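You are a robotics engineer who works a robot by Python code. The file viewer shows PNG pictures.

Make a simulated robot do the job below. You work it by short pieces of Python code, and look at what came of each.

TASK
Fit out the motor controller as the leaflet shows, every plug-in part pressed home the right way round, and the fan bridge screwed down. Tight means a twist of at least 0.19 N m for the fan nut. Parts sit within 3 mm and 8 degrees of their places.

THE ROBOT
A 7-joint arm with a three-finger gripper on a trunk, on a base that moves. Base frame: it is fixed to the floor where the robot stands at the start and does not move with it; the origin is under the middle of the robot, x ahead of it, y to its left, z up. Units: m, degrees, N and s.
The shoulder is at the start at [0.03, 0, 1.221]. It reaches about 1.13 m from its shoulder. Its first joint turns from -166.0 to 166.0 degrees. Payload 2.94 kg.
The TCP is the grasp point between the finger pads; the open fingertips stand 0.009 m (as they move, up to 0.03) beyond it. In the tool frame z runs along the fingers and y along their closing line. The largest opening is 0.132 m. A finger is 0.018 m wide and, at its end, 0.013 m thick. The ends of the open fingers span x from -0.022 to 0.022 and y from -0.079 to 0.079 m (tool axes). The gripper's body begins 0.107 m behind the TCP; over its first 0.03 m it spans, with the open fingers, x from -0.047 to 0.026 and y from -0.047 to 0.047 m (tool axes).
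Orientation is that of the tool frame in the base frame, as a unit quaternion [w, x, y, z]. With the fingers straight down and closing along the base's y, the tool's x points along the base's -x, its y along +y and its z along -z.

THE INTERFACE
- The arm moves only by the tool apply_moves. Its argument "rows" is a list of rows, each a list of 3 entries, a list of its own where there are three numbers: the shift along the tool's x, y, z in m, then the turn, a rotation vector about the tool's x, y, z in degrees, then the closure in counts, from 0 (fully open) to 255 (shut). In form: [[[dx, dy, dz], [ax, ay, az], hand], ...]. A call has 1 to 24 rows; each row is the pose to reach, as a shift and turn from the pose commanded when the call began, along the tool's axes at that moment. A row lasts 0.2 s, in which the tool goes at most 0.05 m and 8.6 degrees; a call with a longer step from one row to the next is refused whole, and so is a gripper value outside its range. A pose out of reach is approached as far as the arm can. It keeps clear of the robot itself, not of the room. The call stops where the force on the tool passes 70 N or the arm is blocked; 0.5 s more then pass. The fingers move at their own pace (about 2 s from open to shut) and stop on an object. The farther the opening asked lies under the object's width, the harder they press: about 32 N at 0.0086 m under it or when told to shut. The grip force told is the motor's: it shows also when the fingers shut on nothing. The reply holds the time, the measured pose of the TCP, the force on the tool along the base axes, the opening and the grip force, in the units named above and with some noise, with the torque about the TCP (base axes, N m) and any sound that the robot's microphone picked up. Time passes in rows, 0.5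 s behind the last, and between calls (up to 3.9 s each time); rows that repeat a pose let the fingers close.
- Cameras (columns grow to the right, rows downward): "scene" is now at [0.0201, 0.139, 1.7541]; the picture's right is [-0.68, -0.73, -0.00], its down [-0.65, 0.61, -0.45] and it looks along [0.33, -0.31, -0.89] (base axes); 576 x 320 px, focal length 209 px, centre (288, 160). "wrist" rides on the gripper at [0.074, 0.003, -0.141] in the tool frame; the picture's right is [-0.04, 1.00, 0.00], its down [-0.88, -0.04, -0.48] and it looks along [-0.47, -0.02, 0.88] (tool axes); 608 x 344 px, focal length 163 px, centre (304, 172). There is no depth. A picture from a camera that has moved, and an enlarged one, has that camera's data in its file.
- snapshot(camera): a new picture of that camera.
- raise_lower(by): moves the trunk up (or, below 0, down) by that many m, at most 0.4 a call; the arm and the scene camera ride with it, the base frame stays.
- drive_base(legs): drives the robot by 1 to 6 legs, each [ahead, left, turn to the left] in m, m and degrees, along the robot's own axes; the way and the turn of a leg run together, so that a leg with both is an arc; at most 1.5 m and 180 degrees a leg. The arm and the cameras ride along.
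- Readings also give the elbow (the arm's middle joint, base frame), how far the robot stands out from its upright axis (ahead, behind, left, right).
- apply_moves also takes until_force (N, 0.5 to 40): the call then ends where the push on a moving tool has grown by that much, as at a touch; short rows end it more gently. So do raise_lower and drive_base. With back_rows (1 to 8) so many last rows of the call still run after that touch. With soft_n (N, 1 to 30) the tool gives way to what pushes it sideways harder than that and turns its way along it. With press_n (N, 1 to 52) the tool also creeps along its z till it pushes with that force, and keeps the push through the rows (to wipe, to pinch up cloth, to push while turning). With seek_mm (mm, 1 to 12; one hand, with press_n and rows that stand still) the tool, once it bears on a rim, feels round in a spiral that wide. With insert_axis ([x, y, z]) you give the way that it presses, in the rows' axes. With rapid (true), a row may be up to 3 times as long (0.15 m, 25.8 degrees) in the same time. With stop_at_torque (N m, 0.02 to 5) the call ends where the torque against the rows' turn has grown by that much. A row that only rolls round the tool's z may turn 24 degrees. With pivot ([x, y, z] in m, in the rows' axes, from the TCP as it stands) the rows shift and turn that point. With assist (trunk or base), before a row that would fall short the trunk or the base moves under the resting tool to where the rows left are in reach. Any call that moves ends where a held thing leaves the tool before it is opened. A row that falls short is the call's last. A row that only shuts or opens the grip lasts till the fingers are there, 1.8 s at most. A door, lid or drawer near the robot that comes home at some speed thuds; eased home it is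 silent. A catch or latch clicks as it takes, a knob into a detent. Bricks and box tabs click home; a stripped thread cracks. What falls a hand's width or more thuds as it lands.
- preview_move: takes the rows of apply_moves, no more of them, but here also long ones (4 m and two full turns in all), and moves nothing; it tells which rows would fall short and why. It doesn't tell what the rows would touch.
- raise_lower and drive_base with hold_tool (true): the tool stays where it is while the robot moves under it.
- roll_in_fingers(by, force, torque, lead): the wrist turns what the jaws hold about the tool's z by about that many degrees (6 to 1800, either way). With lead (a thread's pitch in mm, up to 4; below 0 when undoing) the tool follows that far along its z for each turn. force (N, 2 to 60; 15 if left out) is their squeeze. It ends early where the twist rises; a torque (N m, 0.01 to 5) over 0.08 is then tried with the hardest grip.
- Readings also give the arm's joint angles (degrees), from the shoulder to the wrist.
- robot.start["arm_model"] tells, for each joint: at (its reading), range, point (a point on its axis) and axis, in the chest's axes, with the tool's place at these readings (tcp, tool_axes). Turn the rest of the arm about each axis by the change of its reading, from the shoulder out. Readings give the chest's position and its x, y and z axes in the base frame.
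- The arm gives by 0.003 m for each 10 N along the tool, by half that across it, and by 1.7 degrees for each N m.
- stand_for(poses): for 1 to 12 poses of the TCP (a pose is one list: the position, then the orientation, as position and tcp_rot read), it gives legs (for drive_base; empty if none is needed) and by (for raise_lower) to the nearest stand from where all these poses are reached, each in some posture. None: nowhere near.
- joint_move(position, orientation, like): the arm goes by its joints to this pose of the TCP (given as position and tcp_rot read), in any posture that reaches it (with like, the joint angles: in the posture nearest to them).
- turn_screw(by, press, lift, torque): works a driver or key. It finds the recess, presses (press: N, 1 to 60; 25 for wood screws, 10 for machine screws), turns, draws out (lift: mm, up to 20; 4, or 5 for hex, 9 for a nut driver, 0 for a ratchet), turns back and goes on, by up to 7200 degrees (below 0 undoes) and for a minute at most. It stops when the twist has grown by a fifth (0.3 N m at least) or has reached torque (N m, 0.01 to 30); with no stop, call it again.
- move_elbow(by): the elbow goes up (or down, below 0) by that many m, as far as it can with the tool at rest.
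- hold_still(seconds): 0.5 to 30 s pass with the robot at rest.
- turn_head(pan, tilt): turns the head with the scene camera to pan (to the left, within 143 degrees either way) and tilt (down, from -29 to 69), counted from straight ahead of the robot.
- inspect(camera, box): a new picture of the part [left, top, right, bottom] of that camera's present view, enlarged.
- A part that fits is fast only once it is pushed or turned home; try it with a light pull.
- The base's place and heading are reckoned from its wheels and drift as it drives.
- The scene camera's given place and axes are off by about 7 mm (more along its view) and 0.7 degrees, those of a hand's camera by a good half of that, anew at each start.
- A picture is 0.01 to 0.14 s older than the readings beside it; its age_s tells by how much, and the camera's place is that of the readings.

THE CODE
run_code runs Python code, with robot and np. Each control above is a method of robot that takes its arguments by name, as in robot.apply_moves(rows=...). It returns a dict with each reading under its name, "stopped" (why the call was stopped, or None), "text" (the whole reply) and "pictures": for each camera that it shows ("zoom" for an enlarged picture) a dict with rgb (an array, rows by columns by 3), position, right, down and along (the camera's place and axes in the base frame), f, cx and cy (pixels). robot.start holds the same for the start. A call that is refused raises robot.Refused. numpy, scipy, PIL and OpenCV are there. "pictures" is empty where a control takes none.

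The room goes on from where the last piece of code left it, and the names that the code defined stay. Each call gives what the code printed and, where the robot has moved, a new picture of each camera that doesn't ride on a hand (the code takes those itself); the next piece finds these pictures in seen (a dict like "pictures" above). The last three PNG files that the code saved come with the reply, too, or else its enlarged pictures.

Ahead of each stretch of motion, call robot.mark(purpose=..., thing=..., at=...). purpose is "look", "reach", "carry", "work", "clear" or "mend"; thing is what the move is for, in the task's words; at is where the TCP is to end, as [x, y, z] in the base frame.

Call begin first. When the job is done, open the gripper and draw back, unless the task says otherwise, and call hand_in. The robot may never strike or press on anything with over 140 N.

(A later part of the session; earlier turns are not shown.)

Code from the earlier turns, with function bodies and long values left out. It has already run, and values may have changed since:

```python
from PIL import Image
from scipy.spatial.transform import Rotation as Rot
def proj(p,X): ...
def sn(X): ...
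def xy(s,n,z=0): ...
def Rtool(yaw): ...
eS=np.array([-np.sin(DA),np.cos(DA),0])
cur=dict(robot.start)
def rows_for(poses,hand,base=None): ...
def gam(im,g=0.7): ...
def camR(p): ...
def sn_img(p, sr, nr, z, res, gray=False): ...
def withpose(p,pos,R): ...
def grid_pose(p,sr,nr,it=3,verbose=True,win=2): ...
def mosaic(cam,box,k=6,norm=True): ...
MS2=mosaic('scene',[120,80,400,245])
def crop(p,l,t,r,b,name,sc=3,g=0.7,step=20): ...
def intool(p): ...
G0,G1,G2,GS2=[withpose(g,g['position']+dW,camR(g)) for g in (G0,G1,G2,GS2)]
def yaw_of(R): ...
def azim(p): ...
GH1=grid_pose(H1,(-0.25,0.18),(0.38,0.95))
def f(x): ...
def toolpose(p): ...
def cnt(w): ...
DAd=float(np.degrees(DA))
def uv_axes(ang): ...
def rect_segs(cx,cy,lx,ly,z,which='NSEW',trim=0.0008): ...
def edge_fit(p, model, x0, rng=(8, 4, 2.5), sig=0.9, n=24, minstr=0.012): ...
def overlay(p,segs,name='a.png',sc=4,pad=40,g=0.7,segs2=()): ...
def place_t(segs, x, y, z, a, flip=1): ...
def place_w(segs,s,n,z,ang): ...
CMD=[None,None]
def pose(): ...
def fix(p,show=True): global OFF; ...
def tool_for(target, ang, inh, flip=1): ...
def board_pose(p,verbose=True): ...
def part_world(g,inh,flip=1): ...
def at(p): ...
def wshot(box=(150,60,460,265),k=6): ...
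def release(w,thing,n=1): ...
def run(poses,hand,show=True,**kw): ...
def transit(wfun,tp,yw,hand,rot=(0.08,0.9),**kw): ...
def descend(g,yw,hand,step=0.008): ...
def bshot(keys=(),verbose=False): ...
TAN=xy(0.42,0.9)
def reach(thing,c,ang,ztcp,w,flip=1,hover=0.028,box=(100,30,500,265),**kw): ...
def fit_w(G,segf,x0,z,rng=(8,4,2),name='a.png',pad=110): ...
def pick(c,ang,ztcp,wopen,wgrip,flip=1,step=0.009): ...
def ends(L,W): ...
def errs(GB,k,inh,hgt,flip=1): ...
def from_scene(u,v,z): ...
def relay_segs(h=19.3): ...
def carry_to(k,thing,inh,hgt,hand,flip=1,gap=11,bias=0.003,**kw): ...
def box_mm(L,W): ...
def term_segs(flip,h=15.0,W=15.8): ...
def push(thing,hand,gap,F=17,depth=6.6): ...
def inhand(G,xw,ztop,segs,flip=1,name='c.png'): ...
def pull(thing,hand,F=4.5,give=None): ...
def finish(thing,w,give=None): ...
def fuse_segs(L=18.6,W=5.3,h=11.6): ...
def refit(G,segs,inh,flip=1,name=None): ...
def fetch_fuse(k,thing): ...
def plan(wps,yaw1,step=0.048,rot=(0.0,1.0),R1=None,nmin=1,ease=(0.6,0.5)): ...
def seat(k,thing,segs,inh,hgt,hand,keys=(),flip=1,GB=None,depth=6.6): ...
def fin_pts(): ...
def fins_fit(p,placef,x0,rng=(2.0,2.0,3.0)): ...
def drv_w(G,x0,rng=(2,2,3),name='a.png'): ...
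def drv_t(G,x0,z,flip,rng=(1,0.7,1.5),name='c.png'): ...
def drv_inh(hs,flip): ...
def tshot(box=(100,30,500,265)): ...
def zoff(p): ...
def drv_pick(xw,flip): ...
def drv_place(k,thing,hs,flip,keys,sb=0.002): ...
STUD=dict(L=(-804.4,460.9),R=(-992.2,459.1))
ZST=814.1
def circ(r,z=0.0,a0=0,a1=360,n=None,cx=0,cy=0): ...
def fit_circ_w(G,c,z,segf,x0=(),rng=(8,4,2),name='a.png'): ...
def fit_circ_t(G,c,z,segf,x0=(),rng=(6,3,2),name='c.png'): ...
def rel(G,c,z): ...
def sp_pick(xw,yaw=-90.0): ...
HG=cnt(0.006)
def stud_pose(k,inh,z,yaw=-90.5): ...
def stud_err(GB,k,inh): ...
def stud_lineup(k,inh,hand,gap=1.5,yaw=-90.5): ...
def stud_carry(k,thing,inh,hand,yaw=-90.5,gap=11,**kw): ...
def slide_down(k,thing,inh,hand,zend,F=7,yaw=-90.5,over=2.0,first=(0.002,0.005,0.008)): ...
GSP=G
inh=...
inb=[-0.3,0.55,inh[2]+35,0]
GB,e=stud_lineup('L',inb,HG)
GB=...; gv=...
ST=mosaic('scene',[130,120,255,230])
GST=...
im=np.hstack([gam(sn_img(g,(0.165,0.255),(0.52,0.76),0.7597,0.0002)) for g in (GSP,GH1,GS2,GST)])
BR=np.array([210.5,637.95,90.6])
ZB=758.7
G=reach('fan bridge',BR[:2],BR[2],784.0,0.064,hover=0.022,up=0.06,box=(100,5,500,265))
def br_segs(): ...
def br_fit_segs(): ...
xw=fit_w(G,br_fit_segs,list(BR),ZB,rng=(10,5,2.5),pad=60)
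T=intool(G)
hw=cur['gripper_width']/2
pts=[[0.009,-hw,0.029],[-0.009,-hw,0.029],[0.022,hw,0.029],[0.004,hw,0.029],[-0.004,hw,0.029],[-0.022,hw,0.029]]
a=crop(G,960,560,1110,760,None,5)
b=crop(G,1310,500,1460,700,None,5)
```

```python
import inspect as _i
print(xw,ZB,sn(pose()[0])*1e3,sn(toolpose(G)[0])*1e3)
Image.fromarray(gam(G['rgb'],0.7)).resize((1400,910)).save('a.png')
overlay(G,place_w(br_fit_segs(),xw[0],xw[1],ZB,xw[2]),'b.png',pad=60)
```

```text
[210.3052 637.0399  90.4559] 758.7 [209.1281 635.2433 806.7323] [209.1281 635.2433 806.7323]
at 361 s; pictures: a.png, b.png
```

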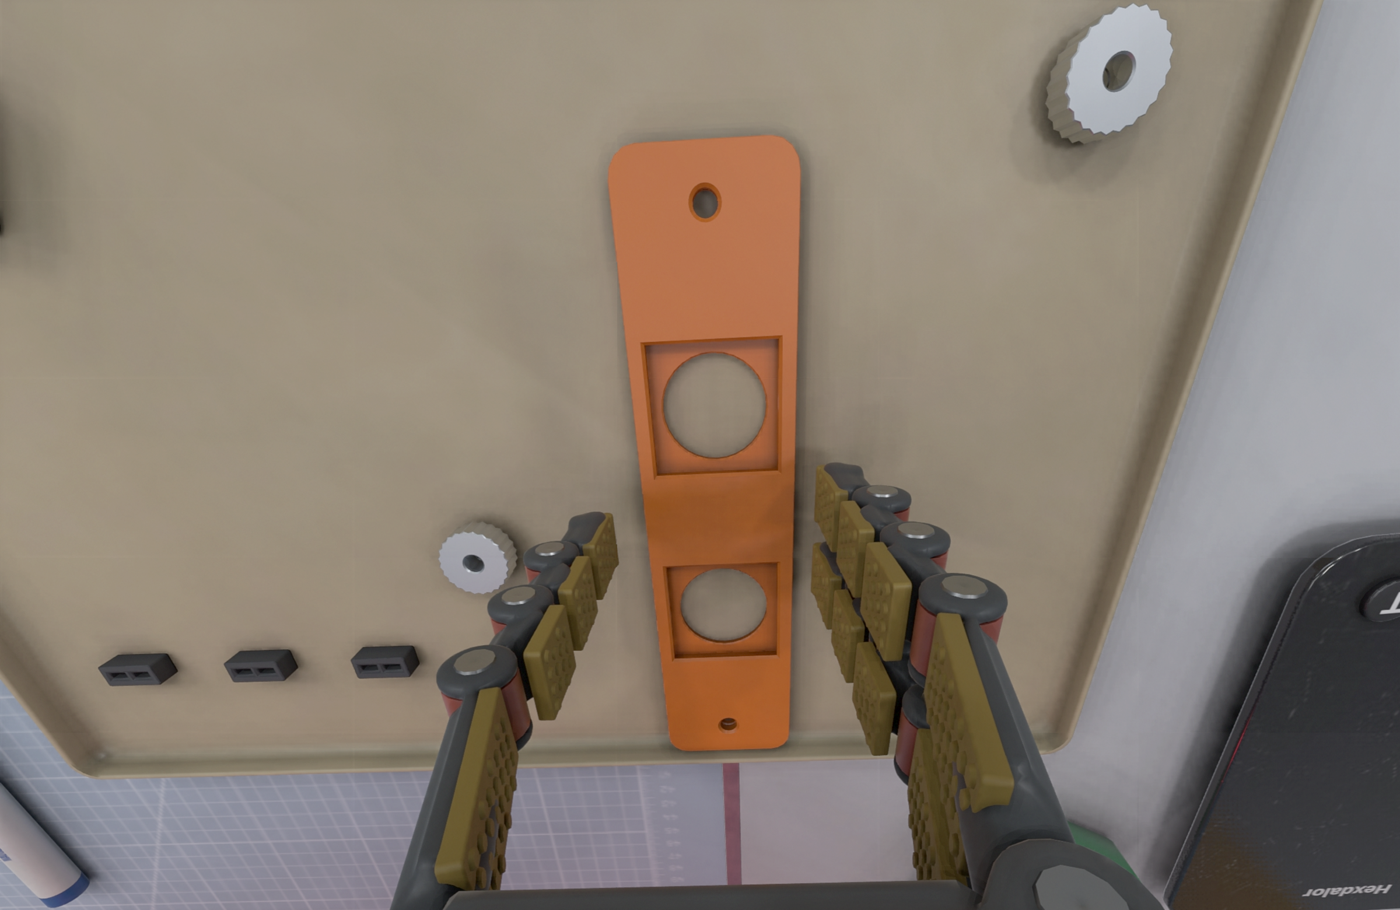

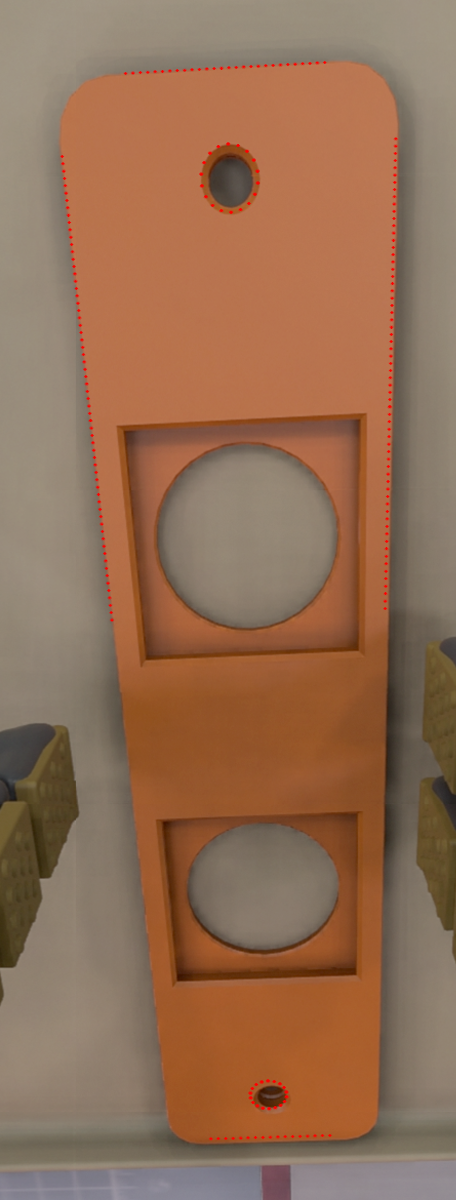

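```python
def br_segs(hw=26.0,hl=108.0,pk=21.5,hu=94.0):
    S=circ(4.45,cx=-hu)+circ(4.45,cx=hu)
    S+=[np.array([[u0,v,0],[u1,v,0]])*1e-3 for v in(-hw,hw) for u0,u1 in((-98,-60),(-60,-25),(60,98))]
    S+=[np.array([[u,-15,0],[u,15,0]])*1e-3 for u in(-hl,hl)]
    for cx in(-0.038,0.038): S+=rect_segs(cx,0,2*pk*1e-3,2*pk*1e-3,0,trim=0.003)
    return S
x,m,n=edge_fit(G,lambda x:place_w(br_segs(x[4],x[5],x[6]),x[0],x[1],x[3],x[2]),[*xw,ZB,26,108,21.5],rng=(5,3,2));print(np.round(x,2),m,n)
def place6(segs,x):
    U,V=uv_axes(x[2]);M=np.stack([U,V,[0,0,1]],1)@Rot.from_rotvec(np.radians([x[4],x[5],0])).as_matrix();return [S@M.T+xy(x[0]*1e-3,x[1]*1e-3,x[3]*1e-3) for S in segs]
x6,m,n=edge_fit(G,lambda x:place6(br_segs(*x[6:]),x),[*x[:4],0,0,*x[4:]],rng=(4,3,2));print(np.round(x6,2),m,n)
overlay(G,place6(br_segs(*x6[6:]),x6),'b.png',pad=60)
q=proj(G,place6([np.array([[0.094,0,0]])],x6)[0])[0];crop(G,q[0]-130,q[1]-90,q[0]+130,q[1]+90,'a.png',sc=5);
```

```text
[210.8  637.39  90.71 758.65  26.18 108.29  20.66] 0.23980901214392417 383
[210.8  637.37  90.71 758.79   0.04   0.01  26.16 108.25  20.65] 0.2468838616141416 376
at 361 s; pictures: b.png, a.png
```

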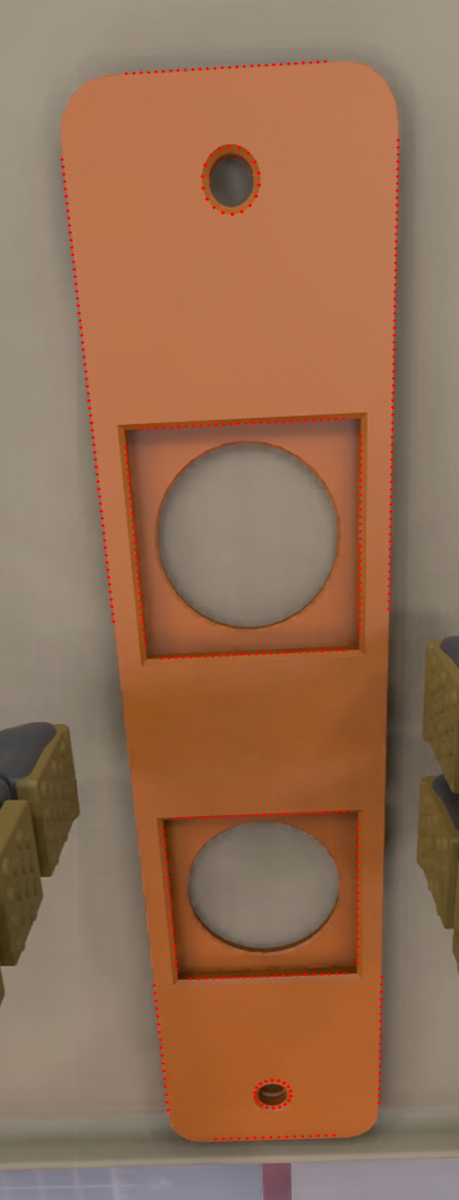

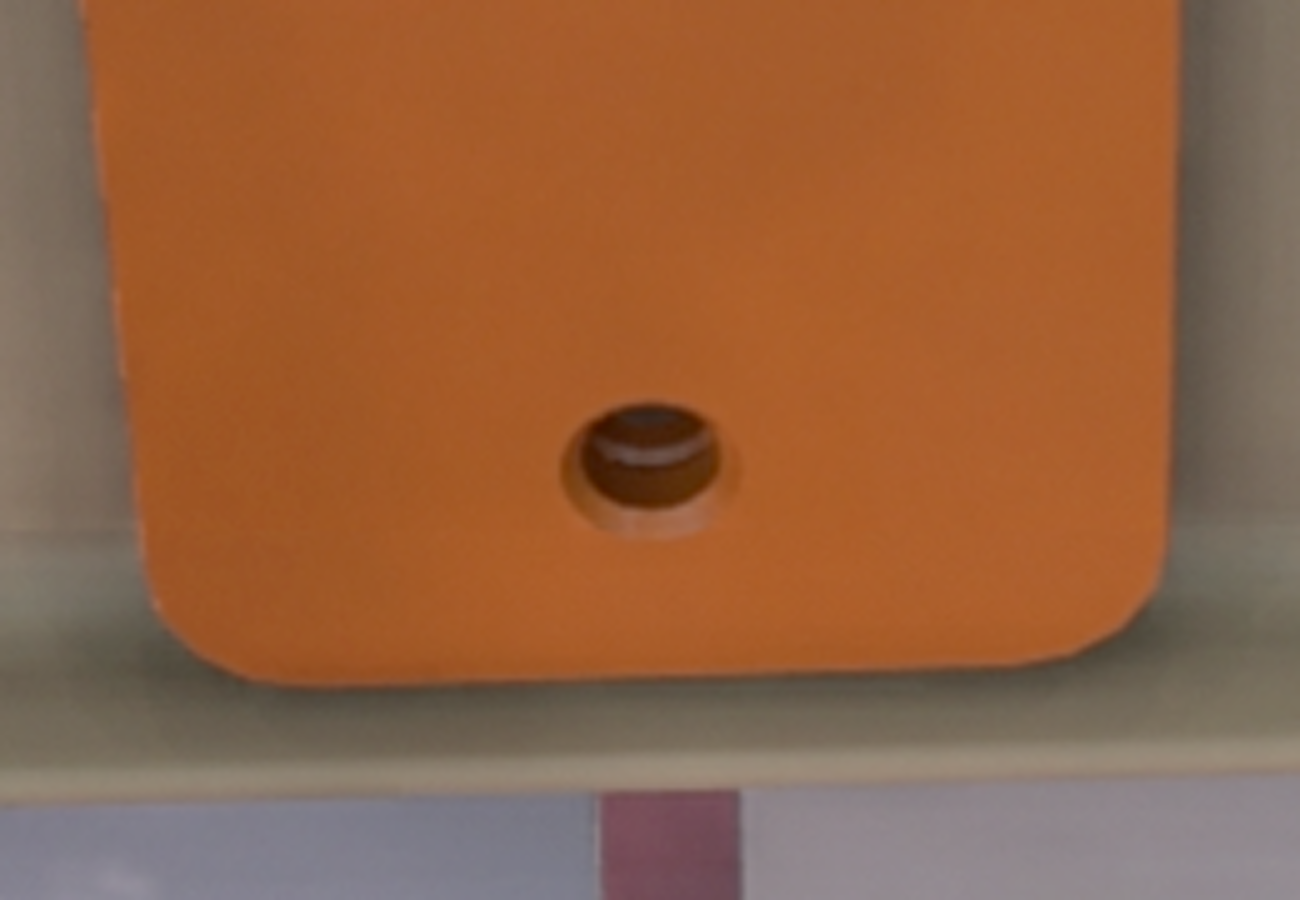

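```python
xw=x[:3].copy();ZB=758.7
robot.mark(purpose='reach',thing='fan bridge',at=at(xy(xw[0]*1e-3,xw[1]*1e-3,0.7837)))
g=xy(xw[0]*1e-3,xw[1]*1e-3,0.7837);yw=DAd+xw[2]-90
p0=pose()[0];mid=np.array([g[0],g[1],p0[2]-0.4*(p0[2]-g[2])])
ps=plan([mid,g],yw,step=0.008,rot=(0,0.5),ease=(1,0.5))
HG=cnt(0.0435)
r=run(ps+[ps[-1]]*4,[cnt(0.064)]*(len(ps)+1)+[HG]*3)
G=tshot((100,5,500,265))
Image.fromarray(gam(G['rgb'],0.7)).resize((1400,910)).save('a.png')
```

```text
t 363.7 pos [ 0.6663 -0.033   0.7844] sn [0.2113 0.6328] F [1.8, -0.4, 2.7] M [-0.04, -0.1, 0.02] w 0.0517 gf 31.7 stop None
  >> mean force: [0.06, 0.13, 1.7]
n 220 mad 0.076 dpos mm [ 0.496  -0.5398 -0.2019] drot(cam) deg [ 0.0412  0.1603 -0.0883] sd [0.6124 0.2471 0.6223]
fix: tcp sn [210.4  637.47 783.77] yaw 1.06 tilt [-0.12  0.01] was off by [-0.4   0.08  0.07] OFF [-0.9  4.7 -0.6]
at 364 s; pictures: scene, a.png
```

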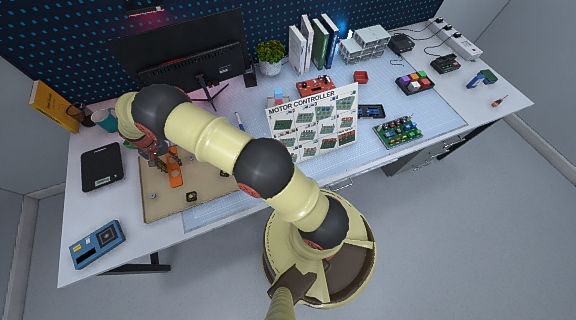

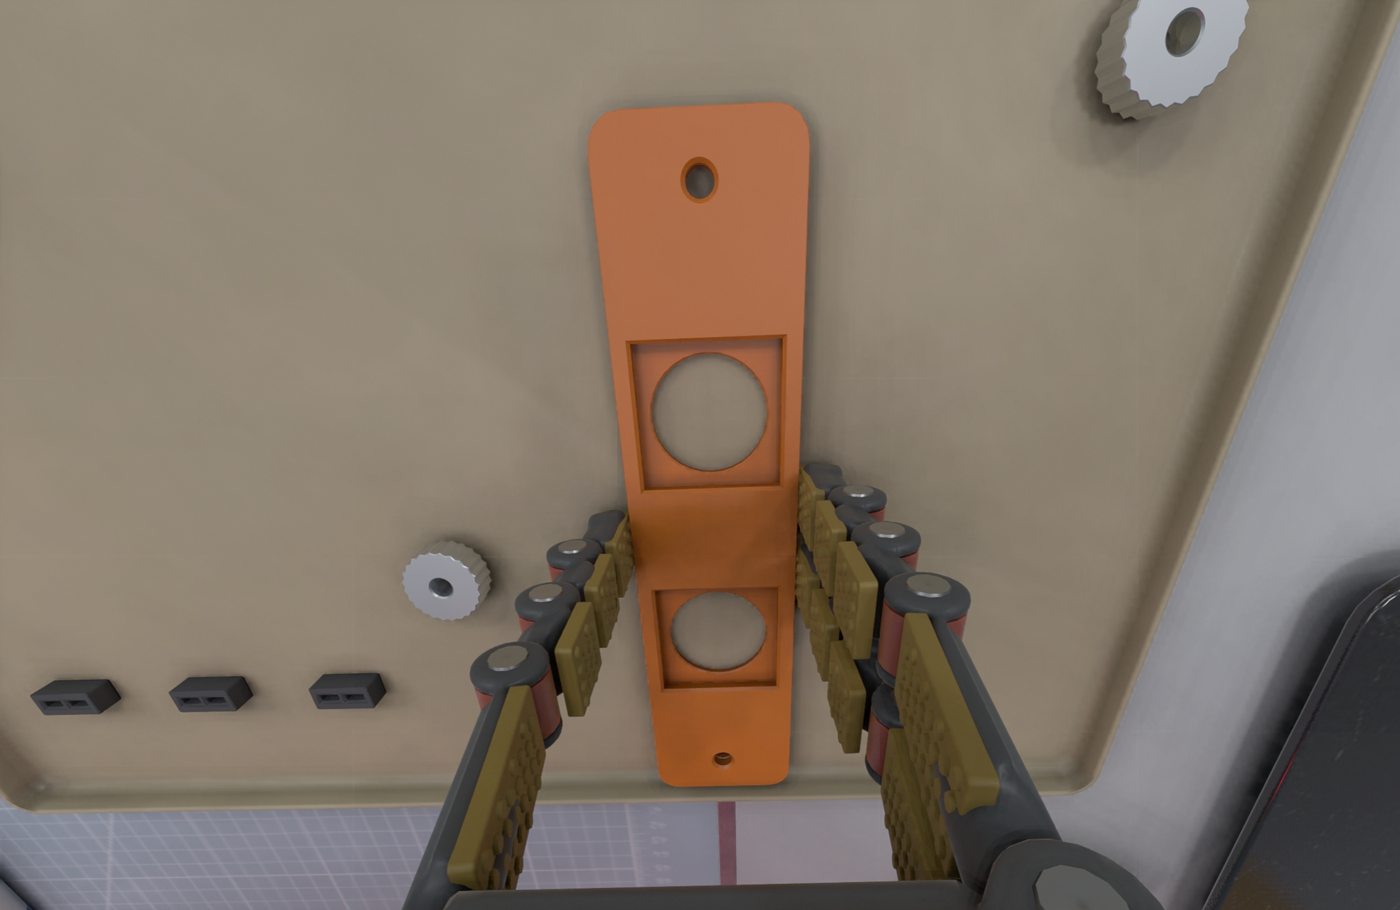

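```python
BRS=br_segs(26.17,108.27,20.65)
def place_t6(segs,x):
    c,s=np.cos(np.radians(x[3])),np.sin(np.radians(x[3]));M=np.array([[c,-s,0],[s,c,0],[0,0,1]])@Rot.from_rotvec(np.radians([x[4],x[5],0])).as_matrix()@np.diag([-1,1,-1])
    return [S@M.T+np.array(x[:3])*1e-3 for S in segs]
def br_inhand(G,x0,name='b.png',rng=(5,3,2)):
    T=intool(G);x,m,n=edge_fit(T,lambda x:place_t6(BRS,x),x0,rng=rng);print('bridge in tool',np.round(x,2),round(m,2),n)
    if name: overlay(T,place_t6(BRS,x),name,pad=60)
    return x
print(rel(G,xw,ZB))
xb=br_inhand(G,[0,0,25,0,0,0])
GBR0=G
# nut measurements from the two pictures for later
print(cur['text'])
```

```text
[ 0.0708  0.4587 25.0706]
bridge in tool [ 0.19 -0.04 25.66  0.45 -0.33 -0.01] 0.25 371
time_s: 363.7
position: [0.6663, -0.033, 0.7844]
tcp_rot: [0.0, 0.177, 0.984, -0.002]
contact_force: [1.8, -0.4, 2.7]
mean force: [0.06, 0.13, 1.7]
moment: [-0.04, -0.1, 0.02]
gripper_width: 0.0517
finger_force: 31.7
joint angles: [-19.6, 42.5, 28.6, 64.3, -0.1, 44.4, 40.1]
elbow: [0.3613, -0.1421, 1.3228]
joints allow a turn about the tool's z of: [130.0, -210.0]
trunk travel left (down, up): [-0.185, 0.355]
robot x, y, heading: [-0.0251, -0.2668, 0.1]
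stands out: [0.754, 0.271, 0.293, 0.27]
chest position: [-0.0172, -0.2643, 1.1233]
chest axes: [[1.0, -0.0003, -0.0058], [0.0003, 1.0, -0.0027], [0.0058, 0.0027, 1.0]]
head pan, tilt: [-43.1, 62.9]
at 364 s; pictures: b.png
```

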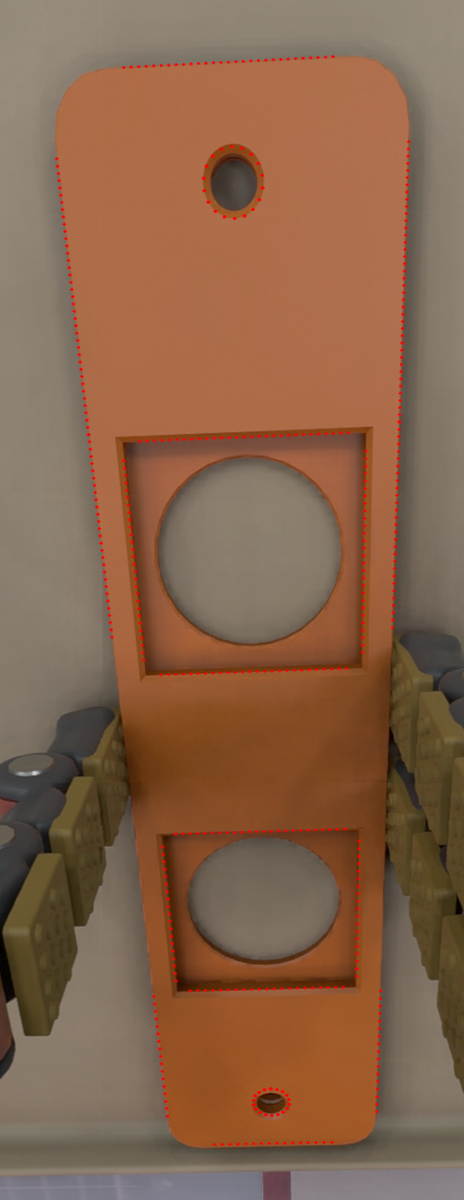

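```python
inh=[xb[0],xb[1],xb[2]+6.7,xb[3]]
BC=(np.array(STUD['L'][:2])+np.array(STUD['R'][:2]))/2
BANG=np.degrees(np.arctan2(STUD['R'][1]-STUD['L'][1],-(STUD['R'][0]-STUD['L'][0])));print(STUD,BC,BANG)
tp,yw=tool_for(xy(BC[0]*1e-3,BC[1]*1e-3,(ZST+11)*1e-3),BANG,inh);print(sn(tp),yw-DAd)
def leaf_clear(ps):
    pts=np.array([[u,v,0.0324] for u in np.linspace(-0.108,0.108,9) for v in(-0.026,0.026)])
    best=(9,None)
    for i in range(len(ps)):
        p,R=ps[i]
        for q in pts:
            s,n,z=sn(p+R@q)
            ds=max(0,s+0.24,-0.68-s);zz=np.clip(z,0.747,1.013)
            dn=max(0,(0.445+(zz-0.747)*0.545-n))*0.878;d=np.sqrt(ds**2+dn**2+(z-zz)**2)
            if d<best[0]: best=(d,i,np.round([s,n,z],3))
    return best
def br_wps(p0,tp,n1=0.44,n2=0.42,zt=0.97): return [p0+[0,0,0.055],xy(-0.17,n1,zt),xy(-0.64,n2,zt),tp+[0,0,0.04],tp]
for n1,n2,zt,rot in[(0.44,0.42,0.97,(0.08,0.9)),(0.44,0.42,0.97,(0.08,0.7)),(0.42,0.42,0.98,(0.08,0.75)),(0.41,0.41,0.98,(0.08,0.8))]:
    ps=plan(br_wps(pose()[0],tp,n1,n2,zt),yw,step=0.0495,rot=rot);print(n1,n2,zt,rot,len(ps),leaf_clear(ps))
print(sn(np.array([-0.0251,-0.2668,0])))
```

```text
{'L': (-804.4, 460.9), 'R': (-992.2, 459.1)} [-898.3  460. ] -0.5491440105656619
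[-0.8985  0.46    0.8575] -90.10162906912949
0.44 0.42 0.97 (0.08, 0.9) 30 (np.float64(0.015957799354965014), 12, array([-0.266,  0.531,  0.938]))
0.44 0.42 0.97 (0.08, 0.7) 30 (np.float64(0.01626638578836518), 11, array([-0.231,  0.534,  0.938]))
0.42 0.42 0.98 (0.08, 0.75) 30 (np.float64(0.038106234471584476), 11, array([-0.218,  0.519,  0.948]))
0.41 0.41 0.98 (0.08, 0.8) 30 (np.float64(0.047155672088738), 11, array([-0.211,  0.512,  0.948]))
[-0.2577  0.0735  0.    ]
at 364 s; pictures: none, as the robot has not moved
```

```python
for n1,n2,zt,rot in[(0.43,0.43,1.0,(0.08,0.7)),(0.425,0.43,0.995,(0.08,0.75))]:
    ps=plan(br_wps(pose()[0],tp,n1,n2,zt),yw,step=0.0495,rot=rot);print(n1,n2,zt,rot,len(ps),leaf_clear(ps))
sub=ps[1::2]+[ps[-1]]
print(robot.preview_move(rows=rows_for(sub,HG,pose()))['text'])
for p,R in ps: print(np.round(sn(p),3),round(yaw_of(R)-DAd,1),round(yaw_of(R)-azim(p),1))
```

```text
0.43 0.43 1.0 (0.08, 0.7) 30 (np.float64(0.03847377039601856), 11, array([-0.225,  0.525,  0.968]))
0.425 0.43 0.995 (0.08, 0.75) 30 (np.float64(0.04064708380257589), 11, array([-0.218,  0.524,  0.963]))
every row is in reach
[0.21  0.637 0.794] 1.1 -39.5
[0.21  0.637 0.826] 1.1 -39.5
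[0.199 0.629 0.871] 1.1 -39.2
[0.168 0.607 0.902] -2.3 -41.8
[0.132 0.582 0.924] -7.3 -45.6
[0.093 0.557 0.942] -12.3 -49.1
[0.053 0.531 0.956] -17.3 -52.3
[0.012 0.507 0.968] -22.3 -55.0
[-0.03   0.483  0.978] -27.3 -57.1
[-0.073  0.461  0.986] -32.2 -58.2
[-0.118  0.441  0.992] -37.2 -58.2
[-0.164  0.426  0.995] -42.2 -56.7
[-0.213  0.418  0.995] -47.2 -53.5
[-0.262  0.413  0.995] -52.2 -49.6
[-0.311  0.411  0.995] -57.2 -45.6
[-0.361  0.412  0.995] -62.2 -42.2
[-0.41   0.413  0.995] -67.2 -39.7
[-0.459  0.416  0.995] -72.2 -38.2
[-0.508  0.419  0.995] -77.2 -37.8
[-0.558  0.423  0.995] -82.2 -38.2
[-0.607  0.427  0.995] -87.2 -39.4
[-0.656  0.431  0.995] -90.1 -39.0
[-0.705  0.436  0.99 ] -90.1 -36.3
[-0.753  0.442  0.98 ] -90.1 -34.0
[-0.8    0.447  0.968] -90.1 -32.1
[-0.846  0.453  0.95 ] -90.1 -30.5
[-0.886  0.458  0.923] -90.1 -29.3
[-0.898  0.46   0.887] -90.1 -28.9
[-0.898  0.46   0.865] -90.1 -28.9
[-0.898  0.46   0.857] -90.1 -28.9
at 364 s; pictures: scene
```

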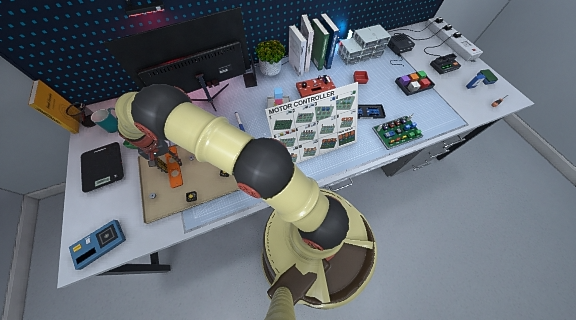

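```python
tpe,_=tool_for(xy(BC[0]*1e-3,BC[1]*1e-3,0.7966),BANG,inh)
robot.mark(purpose='carry',thing='fan bridge',at=at(tpe))
r=transit(br_wps,tp+eS*0.002,yw,HG,rot=(0.08,0.75),n1=0.425,n2=0.43,zt=0.995)
B=wshot([100,5,500,265]);GB=board_pose(B,False);fix(GB)
Image.fromarray(gam(GB['rgb'],0.7)).resize((1400,910)).save('a.png')
xb2=br_inhand(GB,xb)
```

```text
t 367.9 pos [ 0.267  -0.4367  0.996 ] sn [-0.3099  0.4074] F [0.6, -0.5, -0.5] M [-0.01, 0.02, 0.0] w 0.0517 gf 31.4 stop None
t 372.0 pos [ 0.107 -1.003  0.86 ] sn [-0.8956  0.464 ] F [-0.2, -0.1, -1.0] M [0.01, 0.01, -0.01] w 0.0517 gf 31.0 stop None
fix: tcp sn [-897.44  462.32  859.8 ] yaw -90.03 tilt [-0.09 -0.1 ] was off by [-0.95  2.28  2.35] OFF [-1.8 -1.7 -0.2]
bridge in tool [ 0.17 -0.01 25.59  0.47  0.22  0.02] 0.26 382
at 372 s; pictures: scene, a.png, b.png
```

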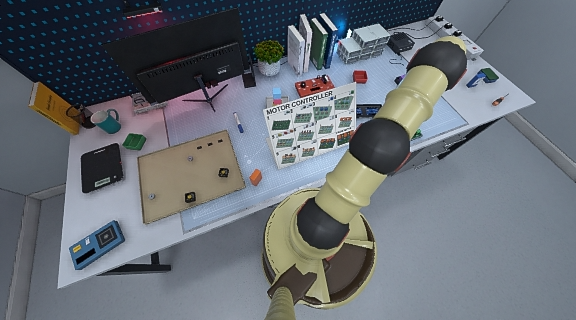

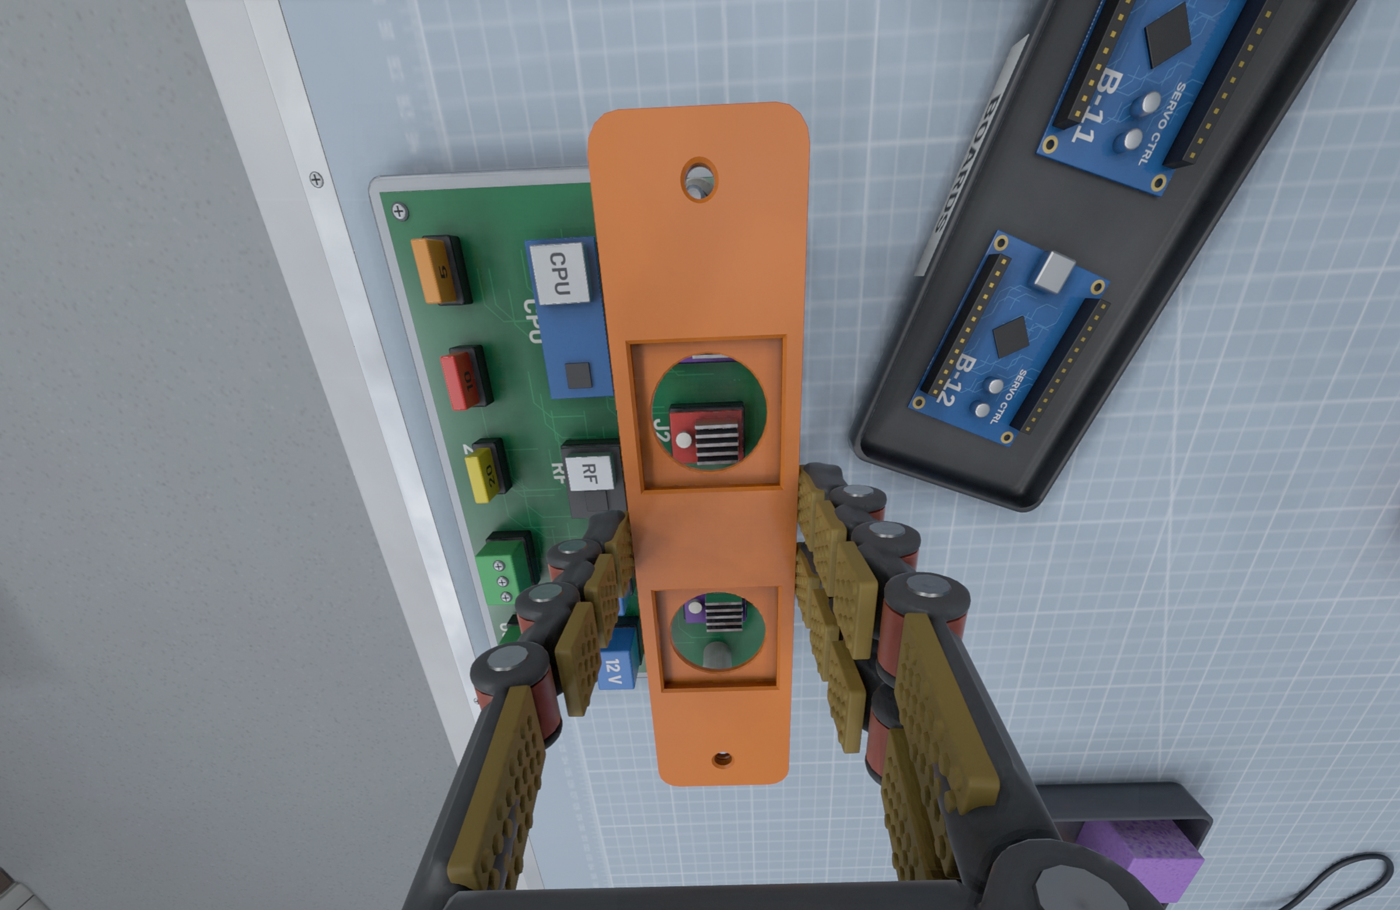

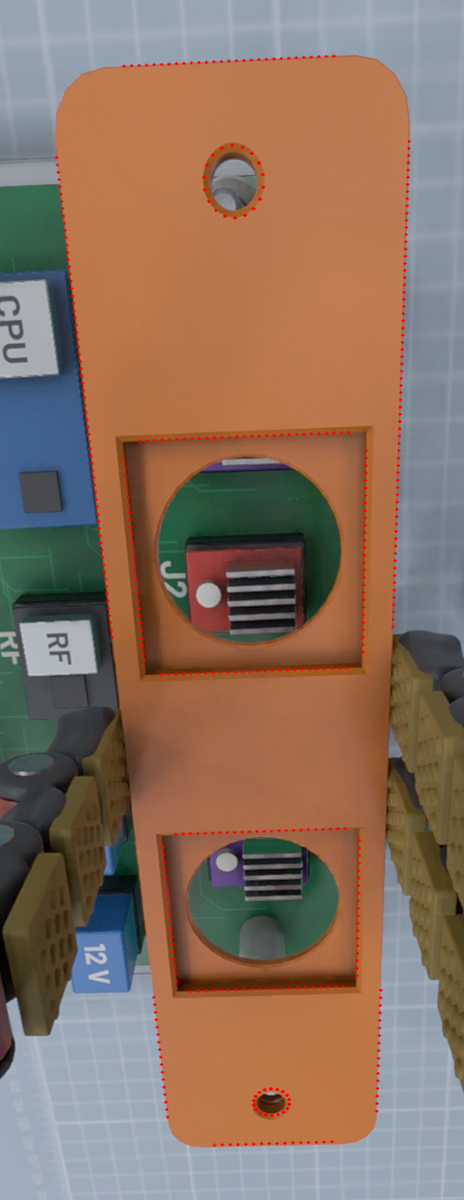

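```python
def br_err(GB,xb):
    pt,Rt=toolpose(GB);out=[]
    for k,u in(('L',-0.094),('R',0.094)):
        q=place_t6([np.array([[u,0,-0.0067]])],xb)[0][0];c=sn(pt+Rt@q)*1e3
        e=c-[STUD[k][0],STUD[k][1],ZST];print(k,'err s,n,gap',np.round(e,2));out.append(e)
    return np.array(out)
def stud_overlay(GB,k='L',name='c.png'):
    overlay(GB,place_w(circ(2.0)+circ(3.0,-1.0),STUD[k][0],STUD[k][1],ZST,0),name,pad=70,sc=6)
e=br_err(GB,xb2);stud_overlay(GB,'L','b.png')
inh=[xb2[0],xb2[1],xb2[2]+6.7,xb2[3]]
tp,yw=tool_for(xy(BC[0]*1e-3,BC[1]*1e-3,(ZST+1.8)*1e-3),BANG,inh)
d=tp-pose()[0];comp=TAN*0.0006 if d@TAN>0.0003 else 0*TAN;print(sn(d)*1e3,sn(comp)*1e3)
descend(tp+comp,yw,HG,step=0.005)
B=wshot([100,5,500,265]);GB=board_pose(B,False);fix(GB)
xb2=br_inhand(GB,xb2,None);e=br_err(GB,xb2);stud_overlay(GB,'L','c.png')
```

```text
L err s,n,gap [ 1.09  2.14 13.29]
R err s,n,gap [ 0.9   2.31 13.53]
[ -1.0399  -2.3084 -11.61  ] [0. 0. 0.]
t 373.0 pos [ 0.1056 -1.0038  0.8472] sn [-0.8969  0.463 ] F [0.6, -0.6, -0.4] M [-0.01, -0.04, -0.02] w 0.0517 gf 32.1 stop None
fix: tcp sn [-898.33  460.5   847.1 ] yaw -90.03 tilt [-0.03 -0.15] was off by [ 0.14  0.49 -1.09] OFF [-1.5 -2.5 -0.1]
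bridge in tool [ 0.15 -0.   25.88  0.47  0.53  0.31] 0.27 385
L err s,n,gap [0.23 0.27 0.88]
R err s,n,gap [ 0.04  0.42 -0.03]
at 373 s; pictures: scene, b.png, c.png
```

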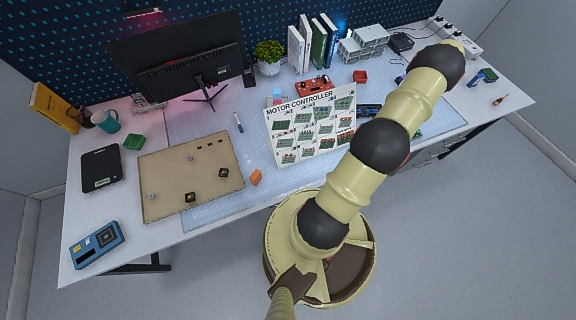

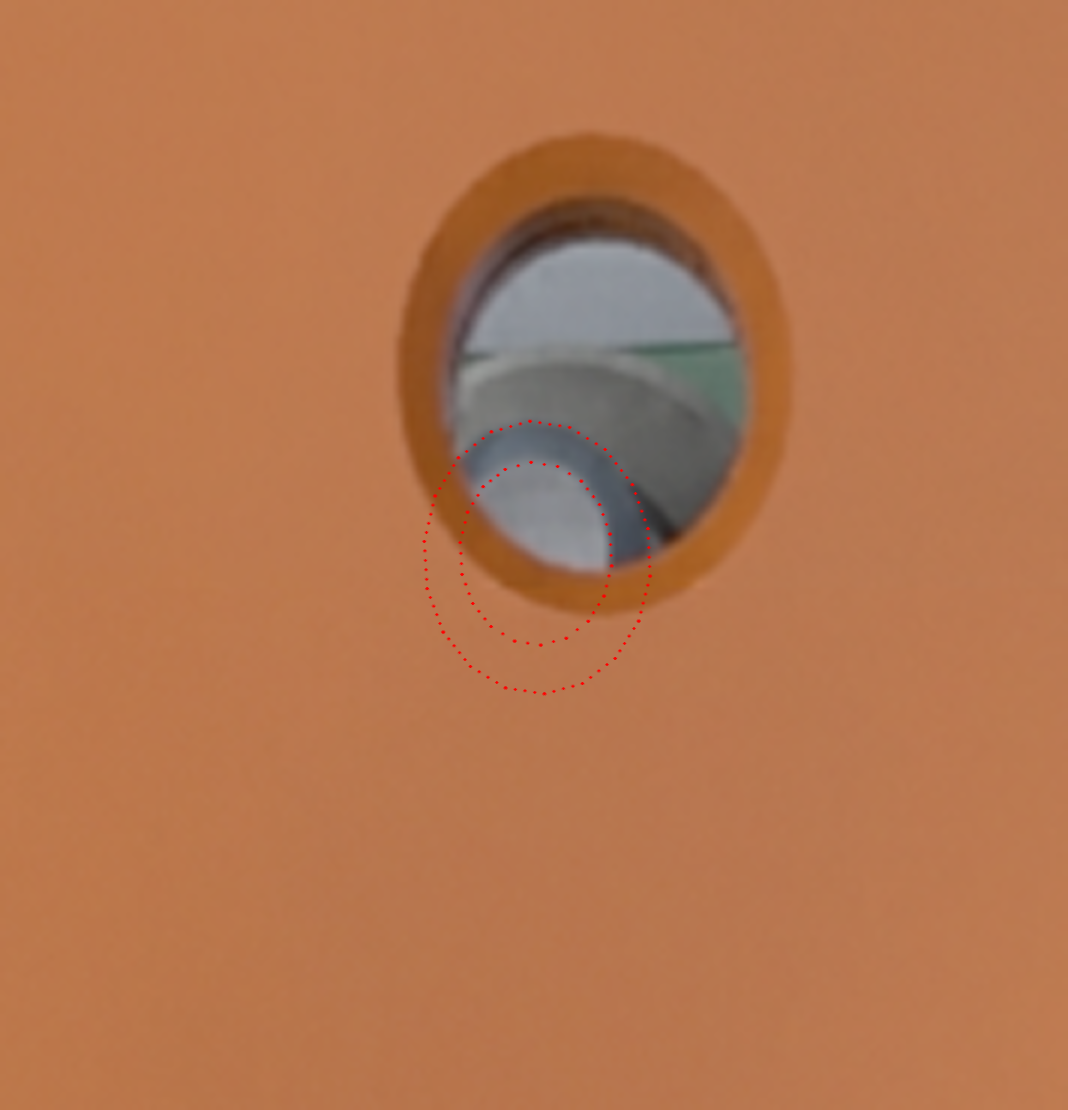

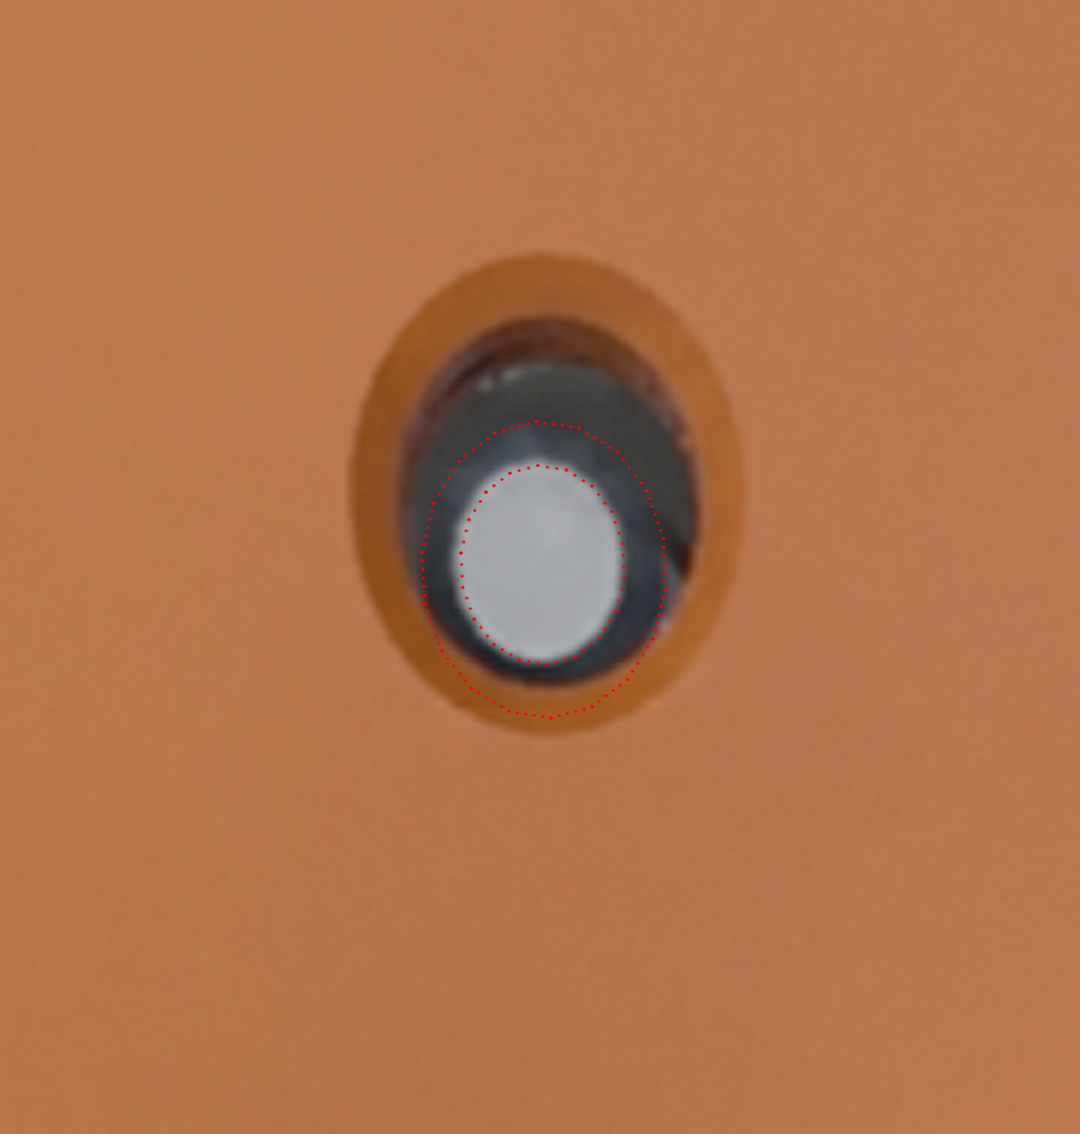

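```python
inh=[xb2[0],xb2[1],xb2[2]+6.7,xb2[3]]
tpe,yw=tool_for(xy(BC[0]*1e-3,BC[1]*1e-3,0.7966),BANG,inh);p0=pose()[0];R1=Rtool(yw)
robot.mark(purpose='carry',thing='fan bridge',at=at(tpe))
Lt=p0[2]-tpe[2]+0.0028;print(Lt)
ds=list(np.r_[0.0015,0.0035,0.006,0.009,0.012,np.linspace(0.0145,Lt,4)])
r=run([(np.array([tpe[0],tpe[1],p0[2]-d]),R1) for d in ds],HG,until_force=6)
cmdp=CMD[0].copy()
B=wshot([100,5,500,265]);GB=board_pose(B,False);fix(GB)
xb3=br_inhand(GB,xb2,None);e=br_err(GB,xb3);print('underside z',e[:,2]+ZST);stud_overlay(GB,'L','c.png');stud_overlay(GB,'R','b.png')
Image.fromarray(gam(GB['rgb'],0.7)).resize((1400,910)).save('a.png')
```

```text
0.020720411376216694
t 375.1 pos [ 0.1039 -1.0022  0.8306] sn [-0.896   0.4609] F [-0.2, 1.4, 3.1] M [0.15, -0.03, -0.01] w 0.0517 gf 31.3 stop None
fix: tcp sn [-898.07  459.8   829.6 ] yaw -89.99 tilt [-0.07  0.24] was off by [ 0.37 -0.2   3.22] OFF [-2.1 -1.  -1. ]
bridge in tool [ 0.19 -0.01 25.55  0.46  0.2   0.01] 0.26 407
L err s,n,gap [  0.47  -0.27 -16.86]
R err s,n,gap [  0.28   0.08 -16.65]
underside z [797.2413 797.4547]
at 375 s; pictures: scene, c.png, b.png, a.png
```

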